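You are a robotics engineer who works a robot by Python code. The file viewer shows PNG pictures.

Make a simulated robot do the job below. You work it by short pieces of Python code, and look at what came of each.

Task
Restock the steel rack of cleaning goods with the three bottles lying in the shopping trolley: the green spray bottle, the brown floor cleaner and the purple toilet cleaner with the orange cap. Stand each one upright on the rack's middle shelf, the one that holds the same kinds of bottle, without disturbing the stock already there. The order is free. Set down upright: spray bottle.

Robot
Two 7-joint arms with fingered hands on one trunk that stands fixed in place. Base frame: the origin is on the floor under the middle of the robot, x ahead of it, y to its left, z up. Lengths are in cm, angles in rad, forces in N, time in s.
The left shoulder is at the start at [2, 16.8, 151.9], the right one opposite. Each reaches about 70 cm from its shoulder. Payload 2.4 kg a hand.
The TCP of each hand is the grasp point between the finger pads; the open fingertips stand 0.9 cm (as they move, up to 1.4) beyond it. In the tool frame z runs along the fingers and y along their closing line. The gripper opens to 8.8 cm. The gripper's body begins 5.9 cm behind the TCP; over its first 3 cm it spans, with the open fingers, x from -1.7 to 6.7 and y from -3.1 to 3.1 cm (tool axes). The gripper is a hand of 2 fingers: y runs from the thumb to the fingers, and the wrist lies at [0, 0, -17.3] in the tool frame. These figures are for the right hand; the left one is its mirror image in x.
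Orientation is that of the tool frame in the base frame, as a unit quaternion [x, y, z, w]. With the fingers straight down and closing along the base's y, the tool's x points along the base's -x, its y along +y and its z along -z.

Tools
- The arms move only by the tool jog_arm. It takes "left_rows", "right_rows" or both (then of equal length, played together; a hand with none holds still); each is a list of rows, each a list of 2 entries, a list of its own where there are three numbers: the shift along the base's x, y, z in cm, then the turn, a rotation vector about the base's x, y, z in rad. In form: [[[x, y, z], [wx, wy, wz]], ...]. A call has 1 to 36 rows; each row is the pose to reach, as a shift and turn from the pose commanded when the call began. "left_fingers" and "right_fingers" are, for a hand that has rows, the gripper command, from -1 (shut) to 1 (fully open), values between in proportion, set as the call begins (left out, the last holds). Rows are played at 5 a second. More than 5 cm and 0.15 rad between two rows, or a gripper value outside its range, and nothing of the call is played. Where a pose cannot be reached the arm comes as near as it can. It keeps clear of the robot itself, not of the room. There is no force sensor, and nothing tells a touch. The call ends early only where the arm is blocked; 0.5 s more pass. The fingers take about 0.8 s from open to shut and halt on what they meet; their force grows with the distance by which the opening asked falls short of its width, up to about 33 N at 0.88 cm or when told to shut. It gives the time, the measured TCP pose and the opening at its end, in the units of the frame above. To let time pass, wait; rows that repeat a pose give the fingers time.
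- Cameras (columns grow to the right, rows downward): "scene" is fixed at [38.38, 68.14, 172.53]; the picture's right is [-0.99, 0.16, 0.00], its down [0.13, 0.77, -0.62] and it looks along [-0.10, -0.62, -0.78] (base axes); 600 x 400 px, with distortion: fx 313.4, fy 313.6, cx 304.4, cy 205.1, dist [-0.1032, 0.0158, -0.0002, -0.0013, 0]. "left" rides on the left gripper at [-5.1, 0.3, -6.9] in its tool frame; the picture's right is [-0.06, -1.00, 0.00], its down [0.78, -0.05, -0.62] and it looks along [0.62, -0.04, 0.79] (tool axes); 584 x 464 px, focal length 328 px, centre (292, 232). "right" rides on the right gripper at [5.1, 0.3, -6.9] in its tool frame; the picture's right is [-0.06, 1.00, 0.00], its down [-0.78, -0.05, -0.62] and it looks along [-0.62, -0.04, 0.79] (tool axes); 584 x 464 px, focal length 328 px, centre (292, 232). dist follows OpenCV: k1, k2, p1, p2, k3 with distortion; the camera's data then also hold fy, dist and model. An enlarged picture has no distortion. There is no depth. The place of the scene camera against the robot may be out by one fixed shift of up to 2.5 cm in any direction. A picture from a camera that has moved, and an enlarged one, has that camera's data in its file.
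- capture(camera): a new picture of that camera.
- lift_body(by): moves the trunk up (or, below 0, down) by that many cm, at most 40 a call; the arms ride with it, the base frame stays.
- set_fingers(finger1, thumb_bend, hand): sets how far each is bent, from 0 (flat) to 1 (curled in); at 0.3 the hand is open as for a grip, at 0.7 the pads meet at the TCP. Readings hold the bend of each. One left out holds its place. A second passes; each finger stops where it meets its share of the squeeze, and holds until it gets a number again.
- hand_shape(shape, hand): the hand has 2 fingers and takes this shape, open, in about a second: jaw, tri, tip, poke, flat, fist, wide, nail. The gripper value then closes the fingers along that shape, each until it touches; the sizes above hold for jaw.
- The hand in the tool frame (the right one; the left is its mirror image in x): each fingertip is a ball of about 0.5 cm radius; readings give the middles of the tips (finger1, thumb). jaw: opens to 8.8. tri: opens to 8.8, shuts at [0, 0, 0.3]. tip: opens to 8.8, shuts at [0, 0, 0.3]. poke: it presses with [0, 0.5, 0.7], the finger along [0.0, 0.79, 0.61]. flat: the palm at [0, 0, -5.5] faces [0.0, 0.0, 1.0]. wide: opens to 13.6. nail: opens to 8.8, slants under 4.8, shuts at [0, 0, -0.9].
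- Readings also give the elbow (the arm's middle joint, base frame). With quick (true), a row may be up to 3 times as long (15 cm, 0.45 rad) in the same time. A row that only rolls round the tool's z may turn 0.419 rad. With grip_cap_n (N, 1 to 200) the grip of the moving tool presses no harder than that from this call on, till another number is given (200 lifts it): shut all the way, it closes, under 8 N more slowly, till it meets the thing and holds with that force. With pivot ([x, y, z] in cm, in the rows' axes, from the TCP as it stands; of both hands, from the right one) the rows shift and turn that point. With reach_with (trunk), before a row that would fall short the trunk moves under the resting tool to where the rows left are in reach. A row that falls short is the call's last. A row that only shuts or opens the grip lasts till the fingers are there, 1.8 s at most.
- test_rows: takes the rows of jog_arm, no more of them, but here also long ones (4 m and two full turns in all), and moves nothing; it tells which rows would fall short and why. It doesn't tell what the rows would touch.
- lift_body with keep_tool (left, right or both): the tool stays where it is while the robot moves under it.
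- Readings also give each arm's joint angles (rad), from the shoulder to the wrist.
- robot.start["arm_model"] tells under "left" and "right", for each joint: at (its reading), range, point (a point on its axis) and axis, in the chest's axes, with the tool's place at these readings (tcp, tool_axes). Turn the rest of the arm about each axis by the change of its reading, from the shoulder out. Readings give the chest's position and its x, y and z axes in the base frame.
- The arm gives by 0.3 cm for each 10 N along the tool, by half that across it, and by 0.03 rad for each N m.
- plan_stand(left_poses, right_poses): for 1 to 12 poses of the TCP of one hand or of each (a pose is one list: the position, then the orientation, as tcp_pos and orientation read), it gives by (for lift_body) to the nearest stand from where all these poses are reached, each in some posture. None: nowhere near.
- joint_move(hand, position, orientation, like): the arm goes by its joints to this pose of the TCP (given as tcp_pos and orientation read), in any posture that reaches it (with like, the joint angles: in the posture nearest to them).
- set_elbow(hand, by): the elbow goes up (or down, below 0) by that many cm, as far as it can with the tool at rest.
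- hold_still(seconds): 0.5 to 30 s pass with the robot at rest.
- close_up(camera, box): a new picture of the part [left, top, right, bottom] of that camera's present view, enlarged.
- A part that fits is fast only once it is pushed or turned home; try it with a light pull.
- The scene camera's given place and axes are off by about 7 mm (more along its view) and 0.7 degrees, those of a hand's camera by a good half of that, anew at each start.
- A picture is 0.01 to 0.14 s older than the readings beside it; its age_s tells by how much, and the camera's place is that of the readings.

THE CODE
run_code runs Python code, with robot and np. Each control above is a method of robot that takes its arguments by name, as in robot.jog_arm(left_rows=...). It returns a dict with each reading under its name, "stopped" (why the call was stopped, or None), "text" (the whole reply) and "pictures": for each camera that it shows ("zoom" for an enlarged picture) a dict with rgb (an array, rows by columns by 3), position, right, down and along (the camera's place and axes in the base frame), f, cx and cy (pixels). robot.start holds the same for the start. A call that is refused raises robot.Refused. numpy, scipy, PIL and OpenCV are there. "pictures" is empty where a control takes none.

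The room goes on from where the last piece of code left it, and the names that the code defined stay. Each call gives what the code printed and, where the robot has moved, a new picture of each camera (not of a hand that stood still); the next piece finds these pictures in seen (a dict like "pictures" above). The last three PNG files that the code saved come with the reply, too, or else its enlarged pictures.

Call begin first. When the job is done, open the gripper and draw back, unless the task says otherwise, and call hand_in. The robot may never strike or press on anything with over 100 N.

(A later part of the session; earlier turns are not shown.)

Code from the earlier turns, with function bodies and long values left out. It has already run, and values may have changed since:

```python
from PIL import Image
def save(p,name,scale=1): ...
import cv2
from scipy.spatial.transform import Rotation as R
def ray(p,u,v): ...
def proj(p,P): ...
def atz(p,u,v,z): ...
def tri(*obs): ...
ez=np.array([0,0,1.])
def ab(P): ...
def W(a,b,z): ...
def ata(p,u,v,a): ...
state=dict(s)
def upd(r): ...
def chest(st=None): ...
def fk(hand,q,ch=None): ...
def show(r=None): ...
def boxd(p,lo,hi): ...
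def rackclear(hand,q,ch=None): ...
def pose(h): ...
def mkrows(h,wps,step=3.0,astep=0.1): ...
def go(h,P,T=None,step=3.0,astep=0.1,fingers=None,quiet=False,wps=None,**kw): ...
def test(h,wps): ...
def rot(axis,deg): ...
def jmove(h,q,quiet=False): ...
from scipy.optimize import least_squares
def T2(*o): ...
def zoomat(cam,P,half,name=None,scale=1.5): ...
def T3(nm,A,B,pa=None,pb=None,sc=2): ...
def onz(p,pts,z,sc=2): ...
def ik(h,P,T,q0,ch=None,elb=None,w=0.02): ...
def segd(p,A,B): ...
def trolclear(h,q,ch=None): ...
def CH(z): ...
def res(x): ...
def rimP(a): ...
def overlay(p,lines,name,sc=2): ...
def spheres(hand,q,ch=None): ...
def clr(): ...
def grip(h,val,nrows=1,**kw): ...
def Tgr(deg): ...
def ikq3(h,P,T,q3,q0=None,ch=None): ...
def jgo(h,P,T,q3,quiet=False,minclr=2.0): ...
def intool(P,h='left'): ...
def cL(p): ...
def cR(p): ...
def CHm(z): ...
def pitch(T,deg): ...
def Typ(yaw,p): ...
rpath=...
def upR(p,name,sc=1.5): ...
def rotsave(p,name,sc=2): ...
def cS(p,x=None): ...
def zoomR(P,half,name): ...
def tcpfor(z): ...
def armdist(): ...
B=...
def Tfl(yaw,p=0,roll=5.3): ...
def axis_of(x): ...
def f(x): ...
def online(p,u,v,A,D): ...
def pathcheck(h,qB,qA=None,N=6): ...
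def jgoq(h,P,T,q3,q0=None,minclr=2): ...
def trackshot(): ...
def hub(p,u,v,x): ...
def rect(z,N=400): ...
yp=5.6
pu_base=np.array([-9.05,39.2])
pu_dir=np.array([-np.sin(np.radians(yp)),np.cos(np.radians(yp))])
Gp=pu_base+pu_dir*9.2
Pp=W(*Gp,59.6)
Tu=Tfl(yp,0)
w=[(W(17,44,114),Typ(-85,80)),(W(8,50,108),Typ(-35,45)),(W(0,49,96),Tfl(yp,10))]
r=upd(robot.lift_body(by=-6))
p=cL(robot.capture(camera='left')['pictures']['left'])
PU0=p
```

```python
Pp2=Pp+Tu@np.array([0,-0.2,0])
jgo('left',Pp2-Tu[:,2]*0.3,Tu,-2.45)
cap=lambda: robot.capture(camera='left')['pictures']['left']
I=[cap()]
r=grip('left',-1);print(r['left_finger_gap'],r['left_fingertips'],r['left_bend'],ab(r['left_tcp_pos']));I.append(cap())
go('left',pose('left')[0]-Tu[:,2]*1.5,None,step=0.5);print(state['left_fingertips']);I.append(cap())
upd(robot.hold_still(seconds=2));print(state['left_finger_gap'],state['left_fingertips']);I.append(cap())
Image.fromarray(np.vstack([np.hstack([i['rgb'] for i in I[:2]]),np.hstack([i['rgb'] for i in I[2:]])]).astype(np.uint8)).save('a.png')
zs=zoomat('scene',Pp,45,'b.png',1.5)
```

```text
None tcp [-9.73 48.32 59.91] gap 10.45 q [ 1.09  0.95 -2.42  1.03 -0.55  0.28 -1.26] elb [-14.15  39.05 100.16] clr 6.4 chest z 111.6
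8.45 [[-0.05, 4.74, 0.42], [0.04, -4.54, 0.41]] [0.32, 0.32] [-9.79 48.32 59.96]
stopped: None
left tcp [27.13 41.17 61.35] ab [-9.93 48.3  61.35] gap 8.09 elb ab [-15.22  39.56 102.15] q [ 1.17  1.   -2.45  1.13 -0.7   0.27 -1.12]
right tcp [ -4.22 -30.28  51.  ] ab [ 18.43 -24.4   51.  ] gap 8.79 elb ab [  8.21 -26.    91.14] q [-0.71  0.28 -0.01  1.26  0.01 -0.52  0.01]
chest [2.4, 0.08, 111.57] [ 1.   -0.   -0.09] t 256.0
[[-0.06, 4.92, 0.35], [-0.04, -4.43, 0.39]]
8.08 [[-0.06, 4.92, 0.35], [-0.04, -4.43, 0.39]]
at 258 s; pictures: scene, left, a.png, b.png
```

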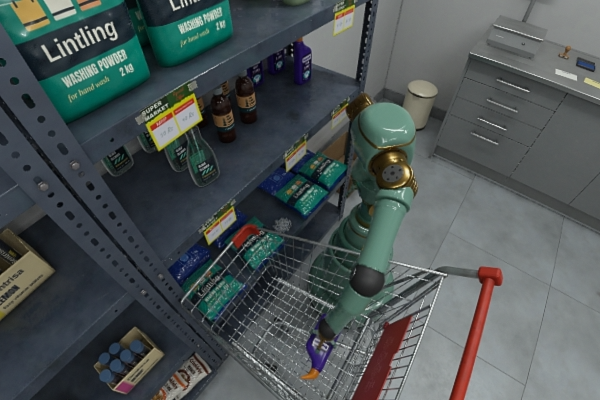

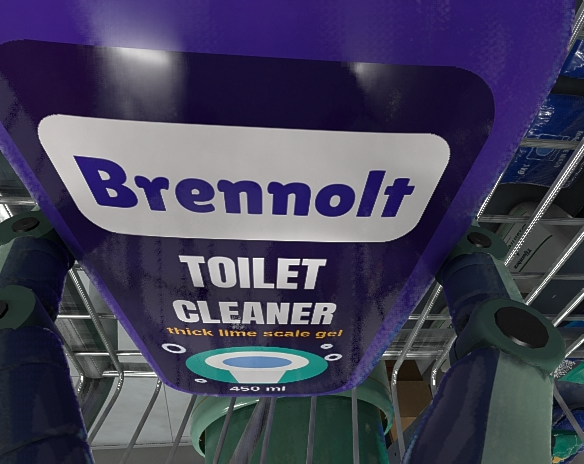

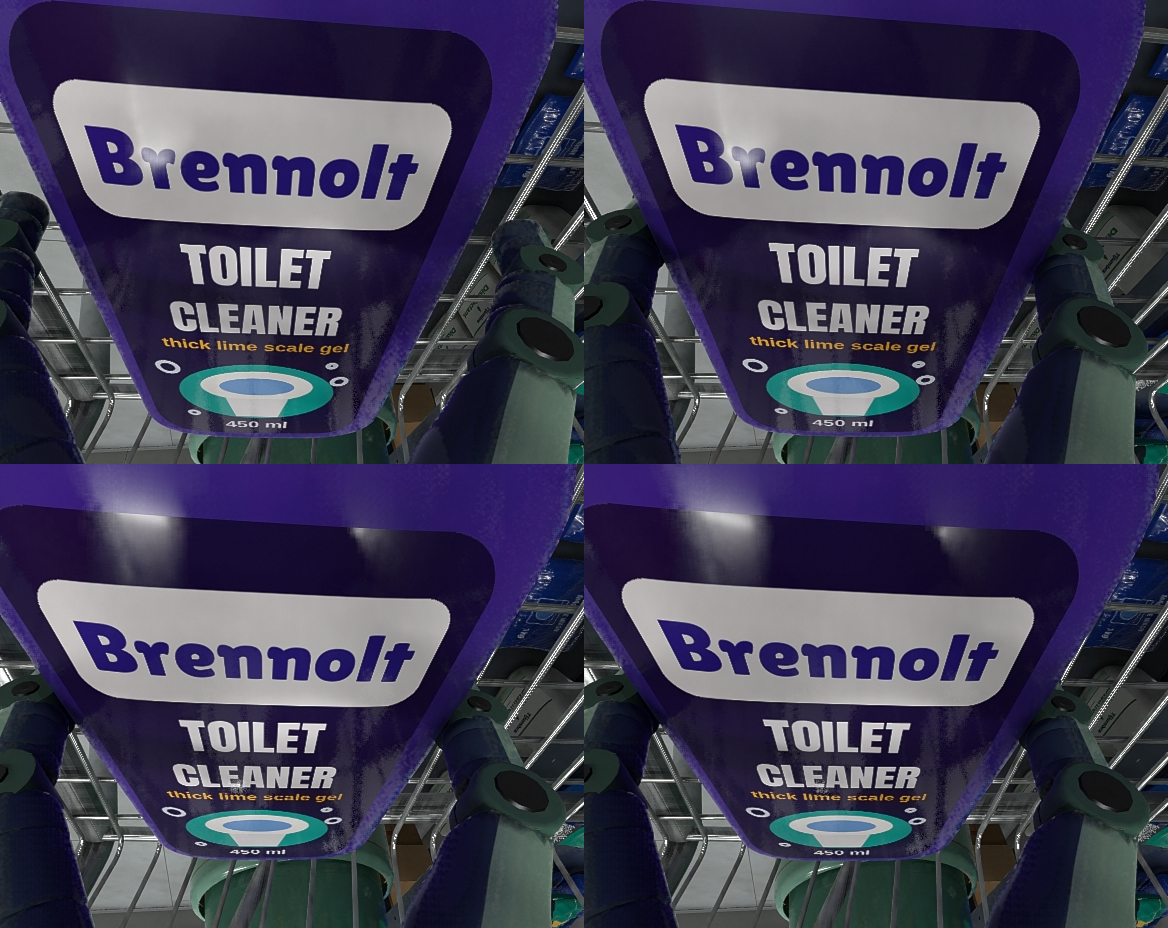

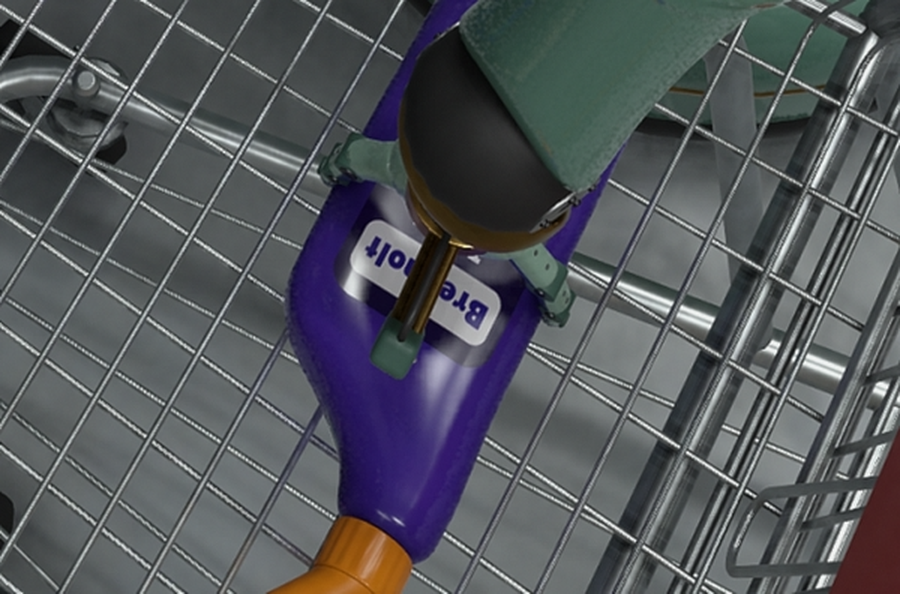

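```python
def toolcam():
    r_=np.array([-0.06,-1,0]);d_=np.array([0.78,-0.05,-0.62]);a_=np.array([0.62,-0.04,0.79])
    p=I[1];P,Q=pose('left');q=cL(cap())
    Qi=Q.inv();return dict(position=Qi.apply(q['position']-P),right=Qi.apply(q['right']),down=Qi.apply(q['down']),along=Qi.apply(q['along']),f=q['f'],cx=q['cx'],cy=q['cy'])
TC=toolcam();print(TC)
sift=cv2.SIFT_create()
def gray(p): return cv2.cvtColor(p['rgb'].astype(np.uint8),cv2.COLOR_RGB2GRAY)
mask=np.zeros((464,584),np.uint8);cv2.fillPoly(mask,[np.array([[55,70],[465,95],[345,432],[175,425]])],255)
k0,d0=sift.detectAndCompute(gray(I[1]),mask)
# reference 3D points on the label plane (tool frame at the grasp)
X0=np.array([atz(TC,*kp.pt,-2.05) for kp in k0])
def labelpose(p,x0=np.zeros(6)):
    k1,d1=sift.detectAndCompute(gray(p),None)
    m=[a for a,b in cv2.BFMatcher().knnMatch(d0,d1,k=2) if a.distance<0.8*b.distance]
    A=np.float32([k0[a.queryIdx].pt for a in m]);B=np.float32([k1[a.trainIdx].pt for a in m])
    H,inl=cv2.findHomography(A,B,cv2.RANSAC,4);inl=inl.ravel()>0
    X=X0[[a.queryIdx for a in m]][inl];B=B[inl];C=np.array([0,0,0.35])
    def f(x):
        Y=R.from_rotvec(x[3:]).apply(X-C)+C+x[:3];return np.concatenate([proj(TC,y)-b for y,b in zip(Y,B)])
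    o=least_squares(f,x0,loss='soft_l1');print('n',inl.sum(),'shift',o.x[:3],'rot',np.degrees(o.x[3:]),'rms',np.sqrt(np.mean(o.fun**2)).round(2));return o.x
for i in I: labelpose(i)
```

```text
{'position': array([-4.75, -0.25, -6.25]), 'right': array([-0.06, -1.  ,  0.  ]), 'down': array([ 0.78, -0.05, -0.62]), 'along': array([ 0.62, -0.04,  0.78]), 'f': 327.9, 'cx': 292.0, 'cy': 232.0}
n 238 shift [ 0.    0.06 -0.04] rot [ 0.21  0.01 -0.06] rms 0.47
n 440 shift [-0.  0. -0.] rot [-0.01  0.01  0.  ] rms 0.01
n 134 shift [-0.18  0.18  0.11] rot [-1.46 -9.68 -0.1 ] rms 0.74
n 139 shift [-0.17  0.18  0.11] rot [-1.48 -9.33 -0.03] rms 0.63
at 258 s; pictures: none, as the robot has not moved
```

```python
w=[(W(-8.5,51,65.5),Tfl(yp,20,3)),(W(-6,54,70.5),Tfl(4,38,0))]
print(test('left',w))
go('left',None,wps=w,step=0.7,astep=0.035);clr();print(state['left_fingertips'])
J=[cap()]
upd(robot.hold_still(seconds=6));print(state['left_finger_gap'],state['left_fingertips']);J.append(cap())
Image.fromarray(np.hstack([i['rgb'] for i in J]).astype(np.uint8)).save('a.png')
for i in J:
    try: labelpose(i,np.array([0,0,0,0,-0.3,0]))
    except Exception as e: print(e)
zs=zoomat('scene',W(-6,54,70),50,'b.png',1.5)
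```

```text
every row is in reach
left fingertips at the last pose, as now bent (base frame): [[30.4, 45.8, 70.3], [37.5, 39.8, 70.3]]
stopped: None
left tcp [33.72 42.44 70.19] ab [-6.17 53.85 70.19] gap 8.07 elb ab [-18.38  39.53 105.37] q [ 1.27  1.19 -2.22  1.63 -2.87  0.83  0.72]
right tcp [ -4.22 -30.28  50.99] ab [ 18.43 -24.4   50.99] gap 8.79 elb ab [  8.32 -26.16  91.32] q [-0.71  0.28 -0.01  1.25  0.01 -0.52  0.01]
chest [2.29, 0.17, 111.79] [ 1.   -0.   -0.09] t 262.6
left rack clear 31.0 ('hand', 7) trolley 9.3 ('upper', 3)
right rack clear 8.9 ('hand', 7) trolley 42.7 ('upper', 0)
[[-0.06, 4.92, 0.35], [-0.04, -4.43, 0.39]]
8.07 [[-0.06, 4.92, 0.35], [-0.04, -4.43, 0.39]]
n 124 shift [-0.15  0.18  0.14] rot [ -1.59 -10.71  -0.04] rms 0.6
n 117 shift [-0.13  0.18  0.14] rot [ -1.55 -10.12  -0.03] rms 0.64
at 269 s; pictures: scene, left, a.png, b.png
```

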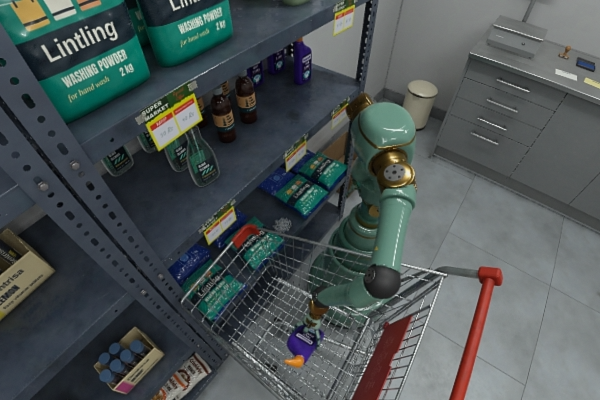

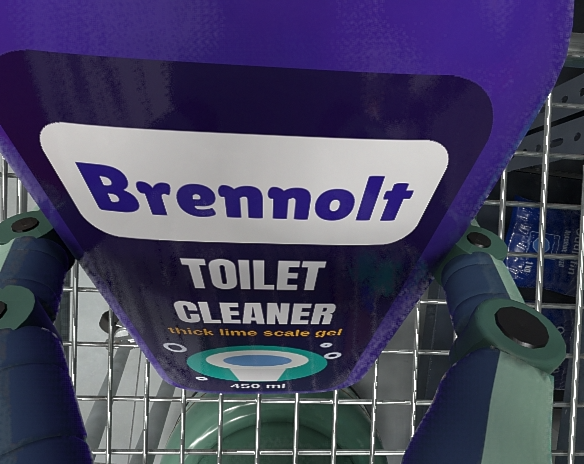

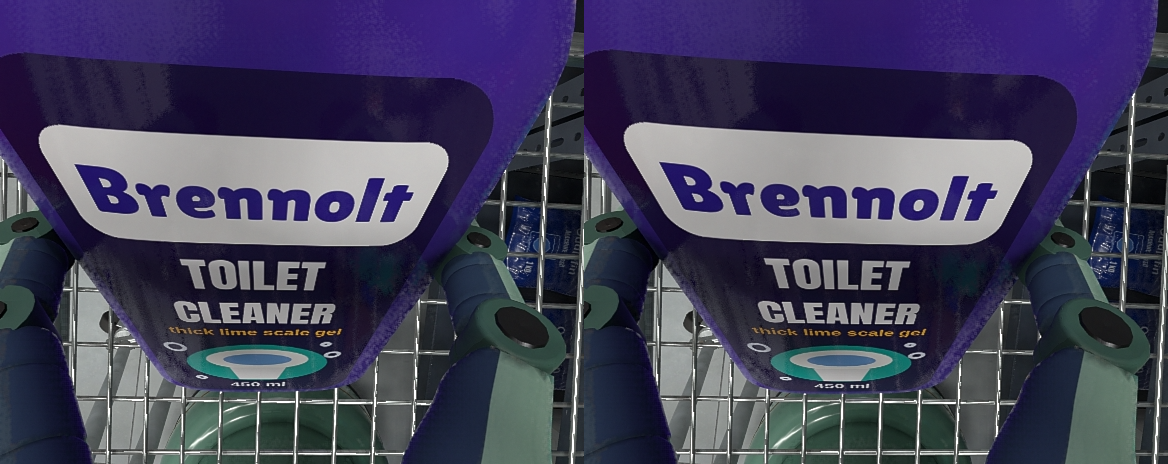

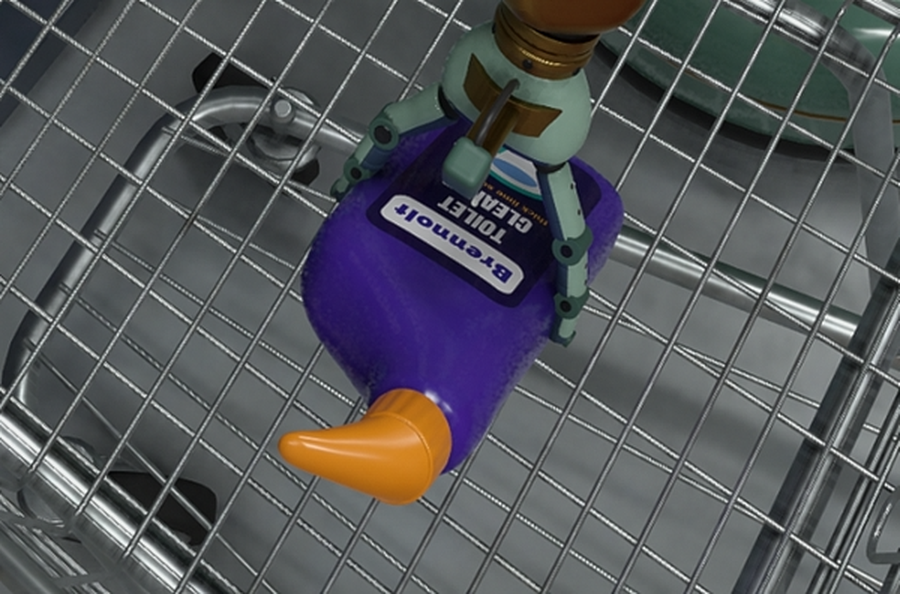

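```python
w=[(W(3,53,83),Typ(-8,40))]
print(test('left',w))
go('left',None,wps=w,step=1.0,astep=0.04);clr();labelpose(cap(),np.array([0,0,0,0,-0.2,0]))
r=upd(robot.lift_body(by=16));show(r);clr();labelpose(cap(),np.array([0,0,0,0,-0.2,0]))
for a,b in [(46,-2),(46,-5),(44,-8),(48,-4)]:
  for yw in (-100,-110,-120):
    best=None
    for z in (130,127,122):
      for q3 in (-1.7,-2.1):
        q,e=ikq3('left',W(a,b,109.6),Typ(yw,80),q3,q0=[1.5,-0.2,-1.9,1.3,-0.5,-0.7,-2.5],ch=CHm(z))
        if best is None or e<best[0]-1e-3: best=(e,z,q)
    print(a,b,yw,round(best[0],2),best[1],best[2])
```

```text
every row is in reach
left fingertips at the last pose, as now bent (base frame): [[36.9, 39.4, 82.9], [42.6, 32.1, 82.8]]
stopped: None
left tcp [39.54 35.42 83.04] ab [ 2.91 53.   83.04] gap 8.07 elb ab [-20.07  39.82 109.53] q [ 1.58  1.29 -2.08  2.   -2.66  1.11  0.26]
right tcp [ -4.23 -30.29  50.99] ab [ 18.43 -24.41  50.99] gap 8.79 elb ab [  8.32 -26.16  91.32] q [-0.71  0.28 -0.01  1.25  0.01 -0.52  0.01]
chest [2.29, 0.15, 111.78] [ 1.   -0.   -0.09] t 272.2
left rack clear 23.9 ('hand', 1) trolley 8.3 ('fore2', 0)
right rack clear 8.9 ('hand', 7) trolley 42.7 ('upper', 0)
n 102 shift [-0.13  0.18  0.16] rot [ -1.63 -10.33  -0.02] rms 0.7
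stopped: None
left tcp [39.63 35.42 98.97] ab [ 2.98 53.07 98.97] gap 8.07 elb ab [-21.66  37.46 121.  ] q [ 0.88  1.27 -1.31  1.95 -2.68  1.19  0.05]
right tcp [ -4.4  -30.27  66.96] ab [ 18.29 -24.52  66.96] gap 8.79 elb ab [  7.77 -26.71 107.03] q [-0.74  0.29 -0.02  1.27  0.01 -0.55  0.02]
chest [0.79, 0.18, 127.54] [ 1.    0.   -0.03] t 274.7
left rack clear 22.2 ('hand', 1) trolley 17.5 ('upper', 4)
right rack clear 8.9 ('hand', 7) trolley 50.7 ('fore2', 0)
n 102 shift [-0.14  0.18  0.16] rot [ -1.77 -10.91  -0.03] rms 0.67
46 -2 -100 0.02 122 [ 1.49 -0.39 -1.83  1.49 -0.04 -0.92 -2.99]
46 -2 -110 0.01 130 [ 1.38 -0.39 -2.06  1.3  -0.41 -0.65 -2.63]
46 -2 -120 0.0 130 [ 1.42 -0.37 -2.1   1.25 -0.7  -0.46 -2.33]
46 -5 -100 1.67 130 [ 1.1  -0.39 -1.86  1.3  -0.4  -0.79 -2.99]
46 -5 -110 0.26 130 [ 1.15 -0.39 -1.86  1.25 -0.39 -0.6  -2.99]
46 -5 -120 0.02 122 [ 1.49 -0.35 -1.82  1.41 -0.14 -0.47 -2.99]
44 -8 -100 2.71 130 [ 1.05 -0.39 -1.88  1.38 -0.45 -0.85 -2.99]
44 -8 -110 1.25 130 [ 1.11 -0.39 -1.88  1.35 -0.42 -0.68 -2.99]
44 -8 -120 0.05 130 [ 1.15 -0.39 -1.87  1.29 -0.42 -0.47 -2.99]
48 -4 -100 2.07 130 [ 1.09 -0.39 -1.82  1.22 -0.42 -0.7  -2.99]
48 -4 -110 0.74 122 [ 1.47 -0.39 -1.82  1.36 -0.11 -0.62 -2.99]
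48 -4 -120 0.02 122 [ 1.48 -0.38 -1.81  1.29 -0.14 -0.37 -2.99]
at 275 s; pictures: scene, right, left
```

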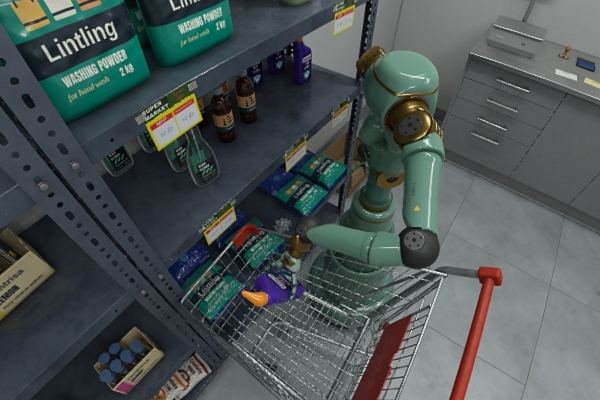

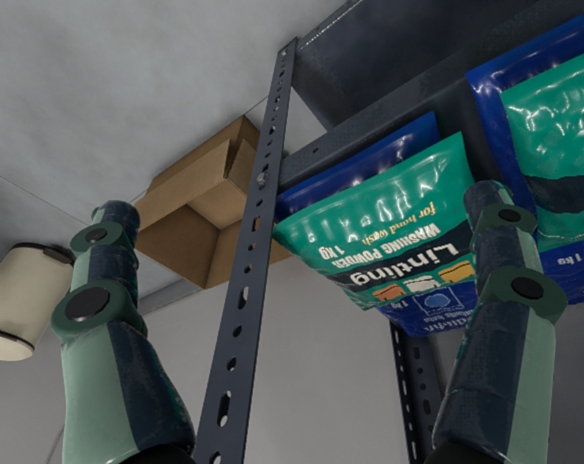

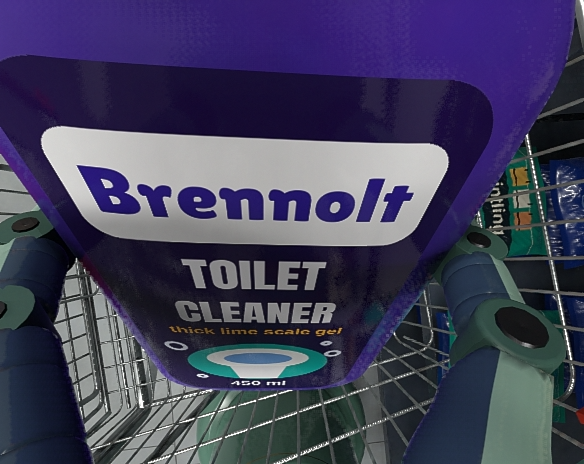

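```python
w=[(W(8,52,108),Typ(-20,55)),(W(15,47,113),Typ(-60,72)),(W(22,41,114),Typ(-95,79))]
print(test('left',w))
go('left',None,wps=w,step=1.0,astep=0.055);clr();xp=labelpose(cap(),np.array([0,0,0,0,-0.2,0]))
# bottle base and axis in the tool frame at the grasp
print('base edge at grasp',[atz(TC,u,v,-1.6) for u,v in [(200,433),(255,436),(320,436)]], 'from above',[Tu.T@(atz(PU0,u/2,v/2,61.5)-(Pp2-Tu[:,2]*0.3)) for u,v in [(450,604),(540,608),(640,606)]])
def purple(xp,d0=9.1):
    P,Q=pose('left');C=np.array([0,0,0.35]);Rr=R.from_rotvec(xp[3:])
    B=P+Q.apply(Rr.apply(np.array([d0,0,0.35])-C)+C+xp[:3]);U=Q.apply(Rr.apply([-1,0,0]));Y=Q.apply(Rr.apply([0,1,0]));return B,U,Y
B,U,Y=purple(xp);print(ab(B),ab(U),ab(Y))
zs=cS(zoomat('scene',W(22,41,116),60))
Zb=np.cross(U,Y)
overlay(zs,[[B+Y*y+Zb*zz for y,zz in[(4.2,2.2),(4.2,-2.2),(-4.2,-2.2),(-4.2,2.2),(4.2,2.2)]],[B+Y*2.6+U*h for h in (0,19.3,21.2)],[B+Y*0.2+U*23.7]],'b.png')
```

```text
left hand would fall short: row 3, 4, 5 (row 3: joint 5 at its end (1 is at the shoulder); short by 1.6 cm and 0.14 rad; another posture of the arm reaches the last pose; with reach_with the robot looks for a place from which the rows are in reach)
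left fingertips at the last pose, as now bent (base frame): [[48.5, 16.4, 114.1], [41.5, 10.3, 114.0]]
Traceback (most recent call last):
  File "code85", line 4, in <module>
    go('left',None,wps=w,step=1.0,astep=0.055);clr();xp=labelpose(cap(),np.array([0,0,0,0,-0.2,0]))
    ~~^^^^^^^^^^^^^^^^^^^^^^^^^^^^^^^^^^^^^^^^
  File "code7", line 15, in go
    assert len(rows)<=36,len(rows)
           ^^^^^^^^^^^^^
AssertionError: 37
at 275 s; pictures: scene
```

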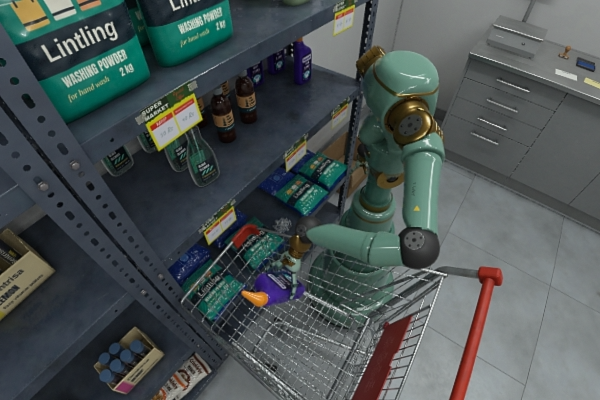

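```python
w=[(W(10,51,107),Typ(-30,44)),(W(17,46,112),Typ(-70,60)),(W(22,41,114),Typ(-95,79))]
tx=test('left',w);print(tx)
assert tx.startswith('every row')
go('left',None,wps=w,step=1.1,astep=0.06);clr();xp=labelpose(cap(),np.array([0,0,0,0,-0.2,0]))
print('base edge at grasp',[atz(TC,u,v,-1.6) for u,v in [(200,433),(255,436),(320,436)]], 'from above',[Tu.T@(atz(PU0,u/2,v/2,61.5)-(Pp2-Tu[:,2]*0.3)) for u,v in [(450,604),(540,608),(640,606)]])
def purple(xp,d0=9.1):
    P,Q=pose('left');C=np.array([0,0,0.35]);Rr=R.from_rotvec(xp[3:])
    B=P+Q.apply(Rr.apply(np.array([d0,0,0.35])-C)+C+xp[:3]);U=Q.apply(Rr.apply([-1,0,0]));Y=Q.apply(Rr.apply([0,1,0]));return B,U,Y
B,U,Y=purple(xp);print(ab(B),ab(U),ab(Y))
zs=cS(zoomat('scene',W(22,41,116),60))
Zb=np.cross(U,Y)
overlay(zs,[[B+Y*y+Zb*zz for y,zz in[(4.2,2.2),(4.2,-2.2),(-4.2,-2.2),(-4.2,2.2),(4.2,2.2)]],[B+Y*2.6+U*h for h in (0,19.3,21.2)],[B+Y*0.2+U*23.7]],'b.png')
```

```text
every row is in reach
left fingertips at the last pose, as now bent (base frame): [[48.5, 16.4, 114.1], [41.5, 10.3, 114.0]]
stopped: None
left tcp [ 44.54  13.35 114.09] ab [ 22.05  40.93 114.09] gap 8.01 elb ab [-18.35  39.65 126.95] q [ 1.64  1.19 -2.    1.96 -2.08 -0.19 -1.23]
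right tcp [ -4.41 -30.32  66.99] ab [ 18.32 -24.56  66.99] gap 8.79 elb ab [  7.81 -26.48 107.06] q [-0.74  0.29 -0.02  1.27  0.01 -0.55  0.02]
chest [0.98, 0.06, 127.59] [ 1.    0.   -0.03] t 281.6
left rack clear 14.9 ('hand', 1) trolley 24.3 ('upper', 4)
right rack clear 8.7 ('hand', 7) trolley 50.6 ('fore2', 0)
n 201 shift [0.1  0.15 0.21] rot [-2.16 -2.37  0.3 ] rms 0.43
base edge at grasp [array([ 8.08,  2.19, -1.6 ]), array([ 8.21,  0.26, -1.6 ]), array([ 8.06, -2.04, -1.6 ])] from above [array([ 8.48,  2.43, -1.74]), array([ 8.76,  0.18, -1.53]), array([ 8.82, -2.44, -1.28])]
[ 21.21  41.21 104.9 ] [ 0.15 -0.02  0.99] [0.04 1.   0.01]
at 282 s; pictures: scene, left, b.png
```

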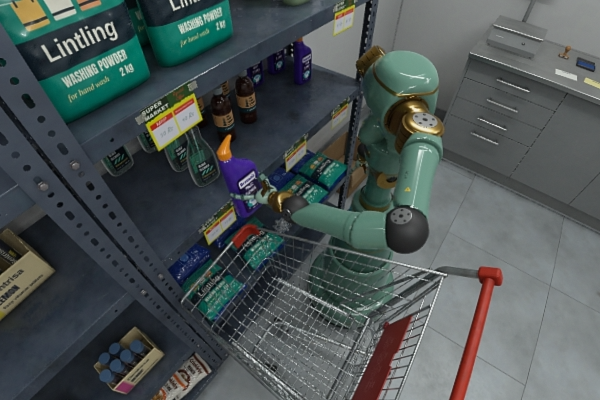

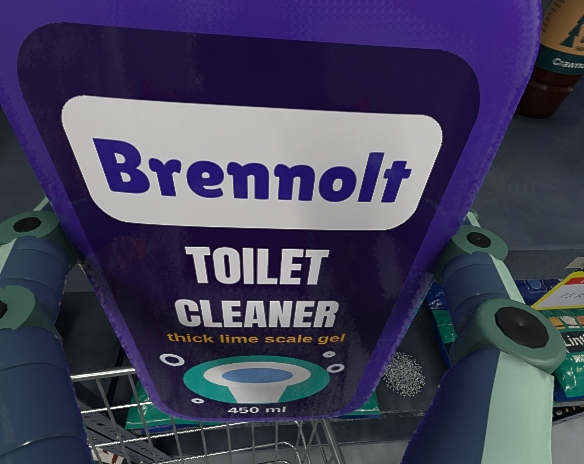

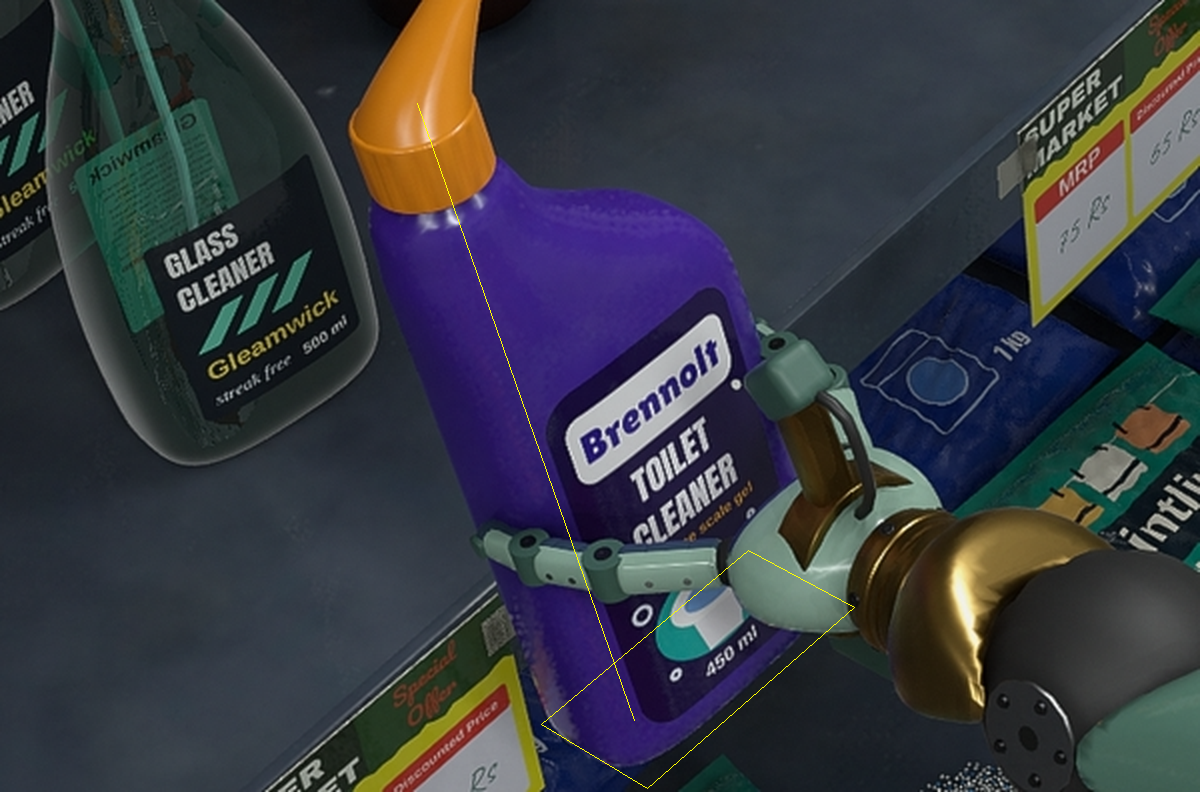

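```python
def rep():
    global xp
    xp=labelpose(cap(),xp);B,U,Y=purple(xp,8.9);print('base',ab(B),'lean(a,b)',np.degrees(ab(U)[:2]),'gap',state['left_finger_gap']);return B,U,Y
rep()
go('left',W(24,39,114),Typ(-97,87),step=0.5,astep=0.02);rep()
upd(robot.hold_still(seconds=2));rep();
```

```text
n 198 shift [0.1  0.15 0.21] rot [-2.14 -2.36  0.3 ] rms 0.43
base [ 21.24  41.21 105.09] lean(a,b) [ 8.74 -1.05] gap 8.01
stopped: None
left tcp [ 44.52  10.62 114.01] ab [ 23.97  38.99 114.01] gap 8.01 elb ab [-16.65  40.09 125.19] q [ 1.52  1.11 -1.93  1.94 -1.89 -0.34 -1.46]
right tcp [ -4.43 -30.32  67.  ] ab [ 18.31 -24.57  67.  ] gap 8.79 elb ab [  7.59 -27.18 106.99] q [-0.76  0.29 -0.02  1.3   0.01 -0.56  0.02]
chest [0.88, 0.0, 127.2] [ 1.    0.   -0.03] t 283.4
n 194 shift [0.16 0.15 0.18] rot [-2.13  0.84  0.34] rms 0.45
base [ 23.94  39.16 104.94] lean(a,b) [ 3.67 -0.55] gap 8.01
n 188 shift [0.17 0.15 0.18] rot [-2.07  1.42  0.35] rms 0.4
base [ 23.81  39.18 104.92] lean(a,b) [ 4.32 -0.59] gap 8.01
at 285 s; pictures: scene, left
```

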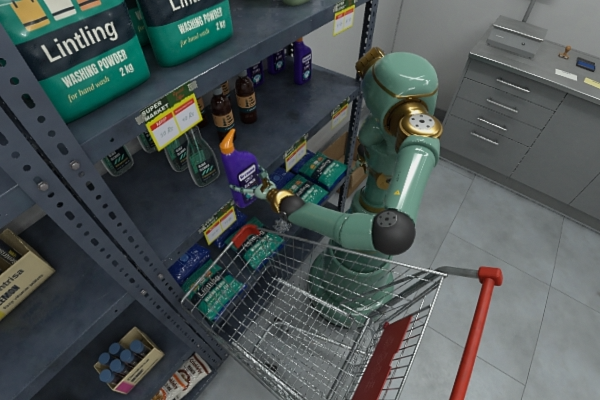

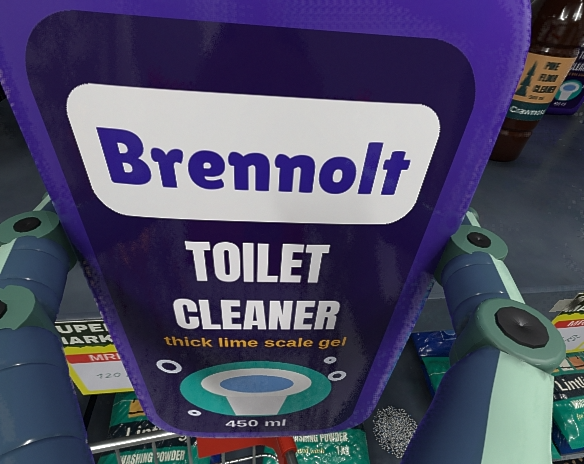

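```python
w=[(W(34,28,112.5),Typ(-100,89)),(W(39.5,19,112),Typ(-104,90)),(W(42,8,112),Typ(-110,91)),(W(45,-3.5,111.5),Typ(-116,92))]
print(test('left',w))
q=np.array(state['left_joint angles'])
for P,T in w+[(W(45,-3.5,109.3),Typ(-116,94))]:
    q,e=ikq3('left',P,T,-2.0,q0=q);print(ab(P),round(e,2),q,ab(fk('left',q)[2][3]),rackclear('left',q))
```

```text
every row is in reach
left fingertips at the last pose, as now bent (base frame): [[34.1, -33.0, 111.6], [25.4, -36.0, 111.5]]
[ 34.   28.  112.5] 0.0 [ 1.51  0.64 -2.    1.88 -1.08 -0.53 -2.21] [ -3.8   39.73 123.92] (np.float64(8.12015934426335), 'hand', 1)
[ 39.5  19.  112. ] 0.0 [ 1.48  0.32 -2.    1.77 -0.88 -0.64 -2.37] [  4.27  36.24 122.96] (np.float64(6.500000000015319), 'hand', 1)
[ 42.   8. 112.] 0.0 [ 1.45  0.01 -2.    1.68 -0.75 -0.72 -2.47] [ 10.36  30.8  122.13] (np.float64(6.360380748501711), 'hand', 1)
[ 45.   -3.5 111.5] 0.0 [ 1.37 -0.34 -2.    1.38 -0.74 -0.69 -2.46] [ 14.95  22.14 120.58] (np.float64(5.7208040263798665), 'hand', 1)
[ 45.   -3.5 109.3] 0.0 [ 1.26 -0.34 -2.    1.29 -0.91 -0.67 -2.4 ] [ 14.27  21.5  117.84] (np.float64(3.051197172788343), 'fore2', 1)
at 285 s; pictures: scene
```

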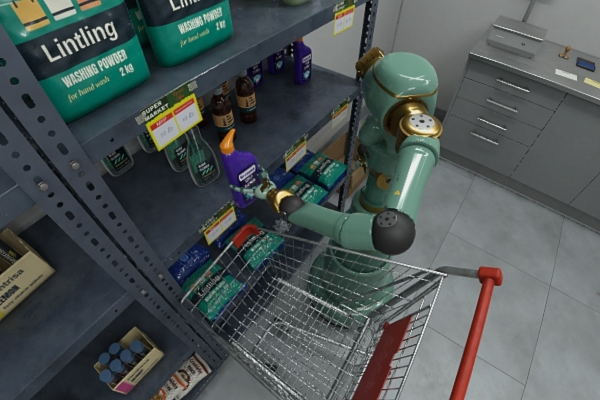

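```python
go('left',None,wps=w[:2],step=1.3,astep=0.04);clr();rep()
tx=test('left',w[2:]);print(tx)
if tx.startswith('every row'):
    go('left',None,wps=w[2:],step=1.3,astep=0.04);clr();rep()
zs=cS(zoomat('scene',W(45,-3.5,110),45,'b.png',1.5))
```

```text
stopped: None
left tcp [ 41.53 -14.37 112.09] ab [ 39.53  19.21 112.09] gap 8.01 elb ab [  3.44  36.88 121.04] q [ 1.4   0.35 -1.89  1.78 -0.84 -0.57 -2.5 ]
right tcp [ -4.34 -30.38  67.01] ab [ 18.41 -24.55  67.01] gap 8.79 elb ab [  7.58 -27.2  107.08] q [-0.77  0.3  -0.02  1.31  0.01 -0.57  0.03]
chest [1.06, -0.11, 126.97] [ 1.    0.   -0.03] t 290.7
left rack clear 6.7 ('hand', 1) trolley 23.6 ('fore2', 0)
right rack clear 8.5 ('hand', 7) trolley 50.8 ('fore2', 0)
n 189 shift [0.24 0.14 0.17] rot [-2.18  4.55  0.43] rms 0.49
base [ 39.4   19.49 102.98] lean(a,b) [ 4.23 -1.73] gap 8.01
every row is in reach
left fingertips at the last pose, as now bent (base frame): [[33.9, -33.1, 111.4], [25.2, -36.2, 111.4]]
stopped: None
left tcp [ 29.35 -34.37 111.51] ab [ 45.06  -3.55 111.51] gap 8.0 elb ab [ 14.14  22.93 118.16] q [ 1.28 -0.31 -1.9   1.4  -0.73 -0.62 -2.62]
right tcp [ -4.35 -30.42  66.99] ab [ 18.43 -24.59  66.99] gap 8.79 elb ab [  7.73 -27.37 106.84] q [-0.77  0.29 -0.02  1.31  0.01 -0.57  0.03]
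chest [0.83, -0.32, 126.96] [ 1.    0.   -0.03] t 294.9
left rack clear 5.7 ('hand', 1) trolley 27.2 ('upper', 0)
right rack clear 8.7 ('hand', 7) trolley 50.9 ('fore2', 0)
n 158 shift [0.31 0.13 0.15] rot [-2.23  7.67  0.52] rms 0.53
base [ 44.81  -3.22 102.36] lean(a,b) [ 4.93 -2.78] gap 8.0
at 295 s; pictures: scene, left, b.png
```

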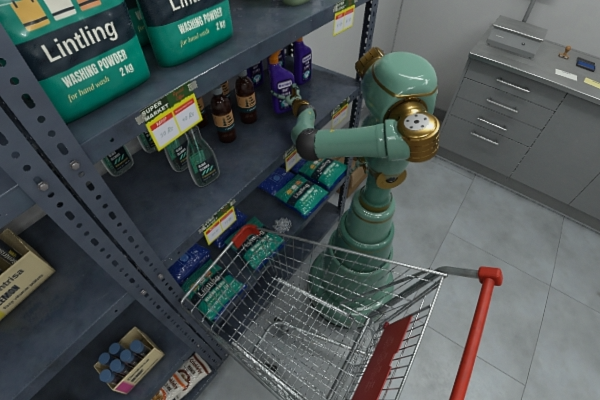

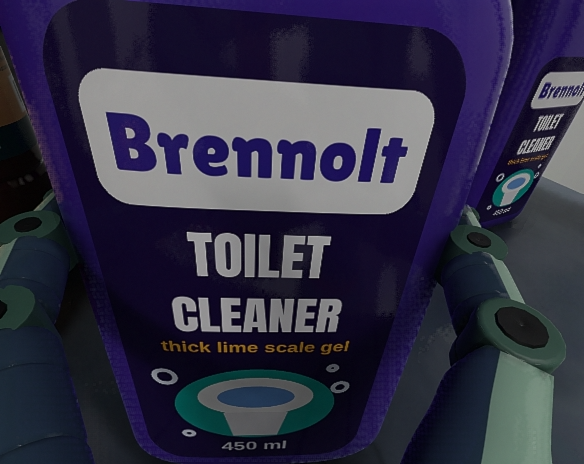

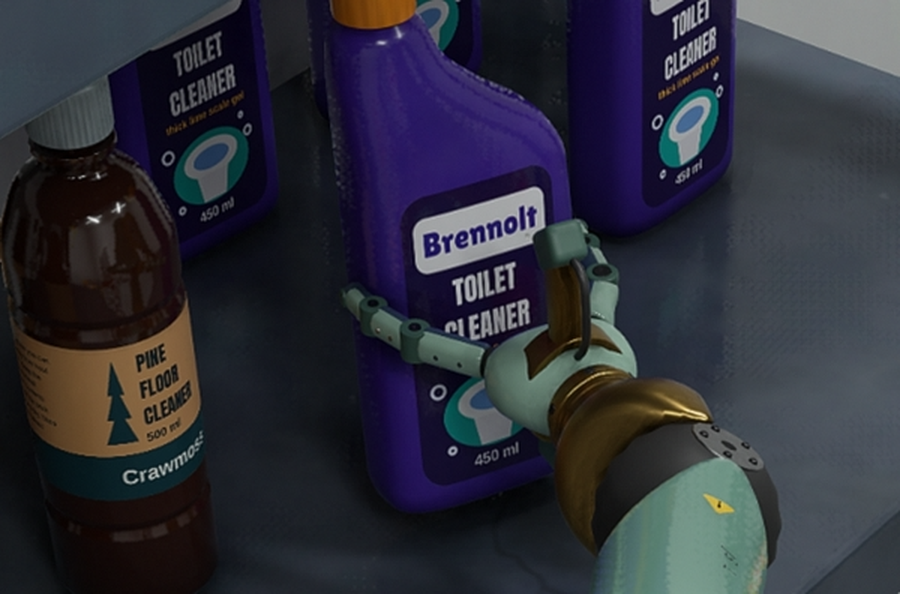

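```python
Tq=Typ(-116,95)
print(test('left',[(W(45,-3.5,109.3),Tq)]))
go('left',W(45,-3.5,110.3),Tq,step=0.4,astep=0.02);clr();rep()
Zs=[]
def sshot(): return robot.close_up(camera='scene',box=[262,70,307,100])['pictures']['zoom']['rgb']
Zs.append(sshot())
def nudge(v,N=2,h='left'):
    v=np.array(v,float);return upd(robot.jog_arm(**{h+'_rows':[[(v*(i+1)/N).tolist(),[0,0,0]] for i in range(N)]}))
for i in range(3):
    r=nudge([0,0,-0.35]);print(r.get('stopped'),ab(state['left_tcp_pos']));rep();Zs.append(sshot())
Image.fromarray(np.vstack([np.hstack(Zs[:2]),np.hstack(Zs[2:])]).astype(np.uint8)).save('a.png')
```

```text
every row is in reach
left fingertips at the last pose, as now bent (base frame): [[33.9, -33.0, 109.3], [25.1, -36.1, 109.3]]
stopped: None
left tcp [ 29.3  -34.36 110.24] ab [ 45.01  -3.58 110.24] gap 8.0 elb ab [ 13.39  22.08 116.41] q [ 1.2  -0.31 -1.9   1.34 -0.9  -0.62 -2.52]
right tcp [ -4.34 -30.41  66.99] ab [ 18.43 -24.57  66.99] gap 8.79 elb ab [  7.73 -27.37 106.84] q [-0.77  0.29 -0.02  1.31  0.01 -0.57  0.03]
chest [0.84, -0.29, 126.96] [ 1.    0.   -0.03] t 296.0
left rack clear 3.9 ('fore2', 1) trolley 25.5 ('upper', 0)
right rack clear 8.7 ('hand', 7) trolley 50.9 ('fore2', 0)
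n 157 shift [0.32 0.13 0.14] rot [-2.22  8.12  0.5 ] rms 0.57
base [ 45.09  -3.43 101.08] lean(a,b) [ 2.84 -1.63] gap 8.0
None [ 44.83  -3.52 109.97]
n 164 shift [0.29 0.14 0.15] rot [-2.33  7.53  0.43] rms 0.58
base [ 44.97  -3.41 100.83] lean(a,b) [ 2.51 -1.37] gap 8.0
None [ 44.98  -3.4  109.8 ]
n 175 shift [0.2  0.15 0.14] rot [-2.27  7.09  0.29] rms 0.57
base [ 45.2   -3.36 100.75] lean(a,b) [ 1.88 -0.87] gap 7.98
None [ 44.82  -3.49 109.72]
n 169 shift [0.13 0.18 0.14] rot [-2.42  6.06  0.23] rms 0.56
base [ 45.22  -3.5  100.74] lean(a,b) [ 0.8  -0.32] gap 7.98
at 298 s; pictures: scene, left, a.png
```

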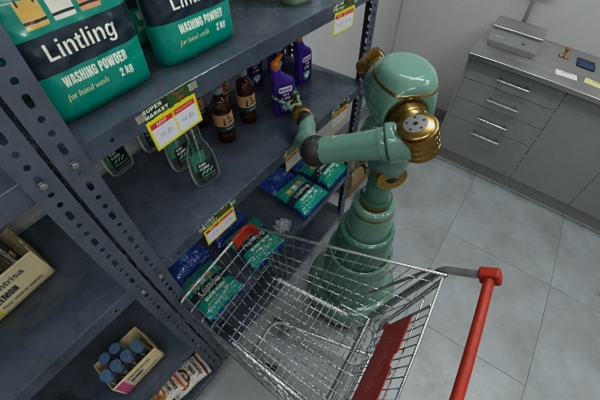

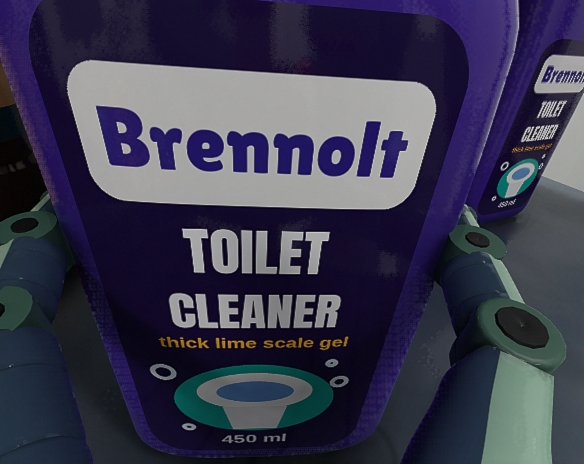

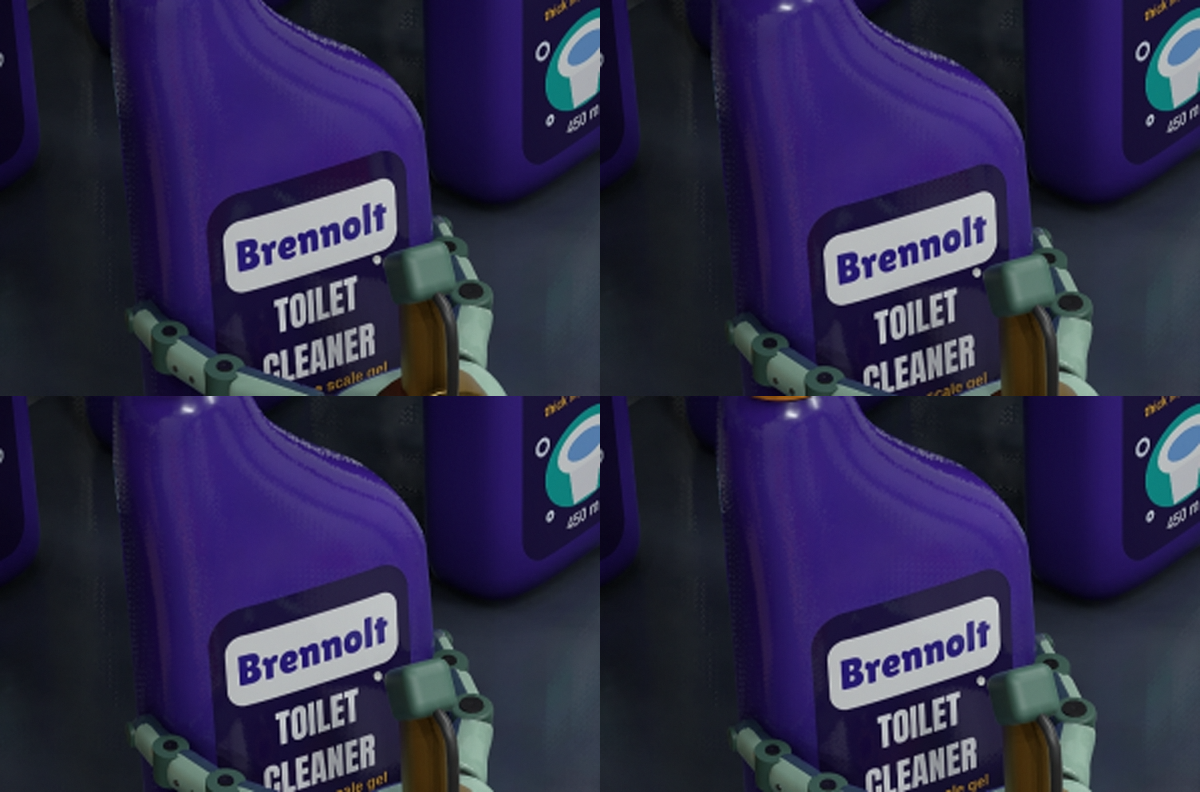

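```python
nudge([0,0,0.2],1)
for v in (0.3,0.62):
    r=grip('left',v);print(r['left_finger_gap'],r['left_fingertips'],ab(r['left_tcp_pos']))
upd(robot.hold_still(seconds=1));rep()
P,Q=pose('left');d=Q.as_matrix()[:,2].copy();d[2]=0;d/=np.linalg.norm(d)
w=[(P-d*4+ez*1.0,Typ(-116,92)),(P-d*8+ez*3.0,Typ(-116,88))]
print(test('left',w))
zs=cS(zoomat('scene',W(45,-3.5,110),45,'b.png',1.5))
```

```text
8.77 [[0.0, 4.92, 0.29], [-0.05, -4.64, 0.43]] [ 44.93  -3.49 109.32]
10.94 [[0.01, 6.04, -0.26], [0.0, -6.03, -0.46]] [ 44.94  -3.51 109.31]
n 169 shift [-0.21  0.07  0.18] rot [-1.37  5.74  0.1 ] rms 0.58
base [ 45.32  -3.64 100.67] lean(a,b) [ 0.73 -0.25] gap 10.93
every row is in reach
left fingertips at the last pose, as now bent (base frame): [[32.2, -24.5, 112.4], [20.9, -28.3, 112.4]]
at 302 s; pictures: scene, left, b.png
```

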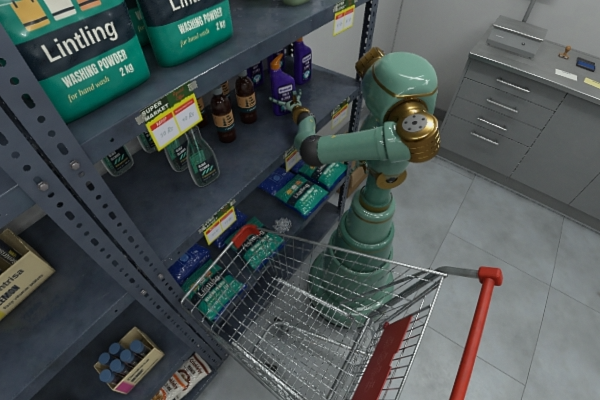

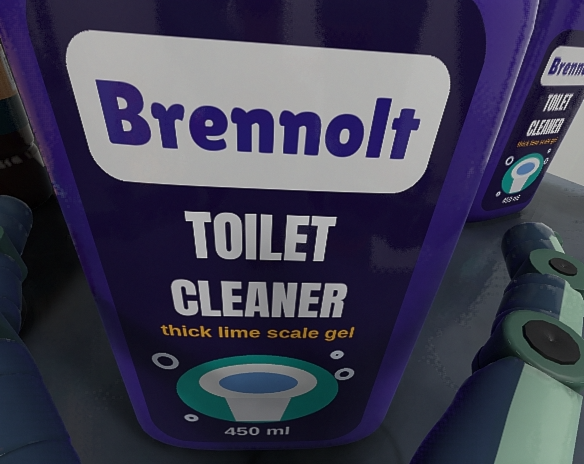

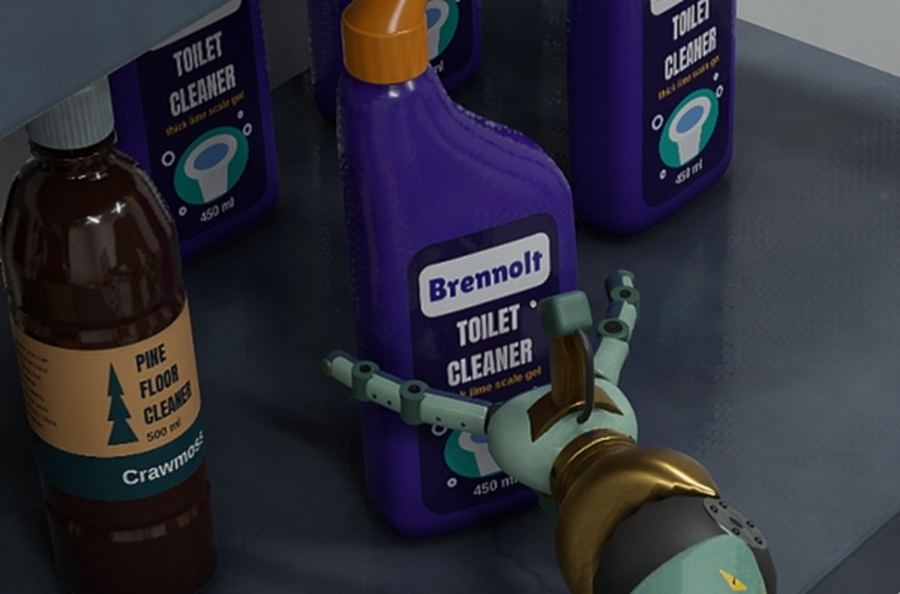

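```python
go('left',None,wps=w,step=0.7,astep=0.03);clr()
V1=cap();save(V1,'a.png',1.5)
q=np.array(state['left_joint angles'])
w2=[(W(33,11,115),Typ(-110,86)),(W(26,23,117),Typ(-105,84))]
print(test('left',w2))
for P,T in w2:
    q,e=ikq3('left',P,T,-1.9,q0=q);print(ab(P),round(e,2),q,ab(fk('left',q)[2][3]),rackclear('left',q))
```

```text
stopped: None
left tcp [ 26.73 -26.65 112.28] ab [ 37.75   0.06 112.28] gap 10.93 elb ab [ 12.13  29.01 121.71] q [ 1.44 -0.09 -1.98  1.87 -0.54 -0.83 -2.73]
right tcp [ -4.34 -30.36  67.02] ab [ 18.4  -24.54  67.02] gap 8.79 elb ab [  8.01 -27.16 106.93] q [-0.76  0.29 -0.02  1.3   0.01 -0.56  0.02]
chest [0.83, -0.11, 127.31] [ 1.    0.   -0.03] t 304.8
left rack clear 7.4 ('hand', 1) trolley 28.5 ('fore', 0)
right rack clear 8.7 ('hand', 7) trolley 50.8 ('fore2', 0)
every row is in reach
left fingertips at the last pose, as now bent (base frame): [[39.6, 1.1, 117.1], [29.2, -4.9, 117.1]]
[ 33.  11. 115.] 0.0 [ 1.46  0.37 -1.9   2.17 -0.49 -0.73 -2.87] [  3.03  36.83 122.89] (np.float64(11.062081713947071), 'hand', 1)
[ 26.  23. 117.] 0.0 [ 1.55  0.92 -1.9   2.34 -0.57 -0.43 -2.78] [-11.03  40.44 125.56] (np.float64(14.808104639619216), 'hand', 0)
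at 305 s; pictures: scene, left, a.png
```

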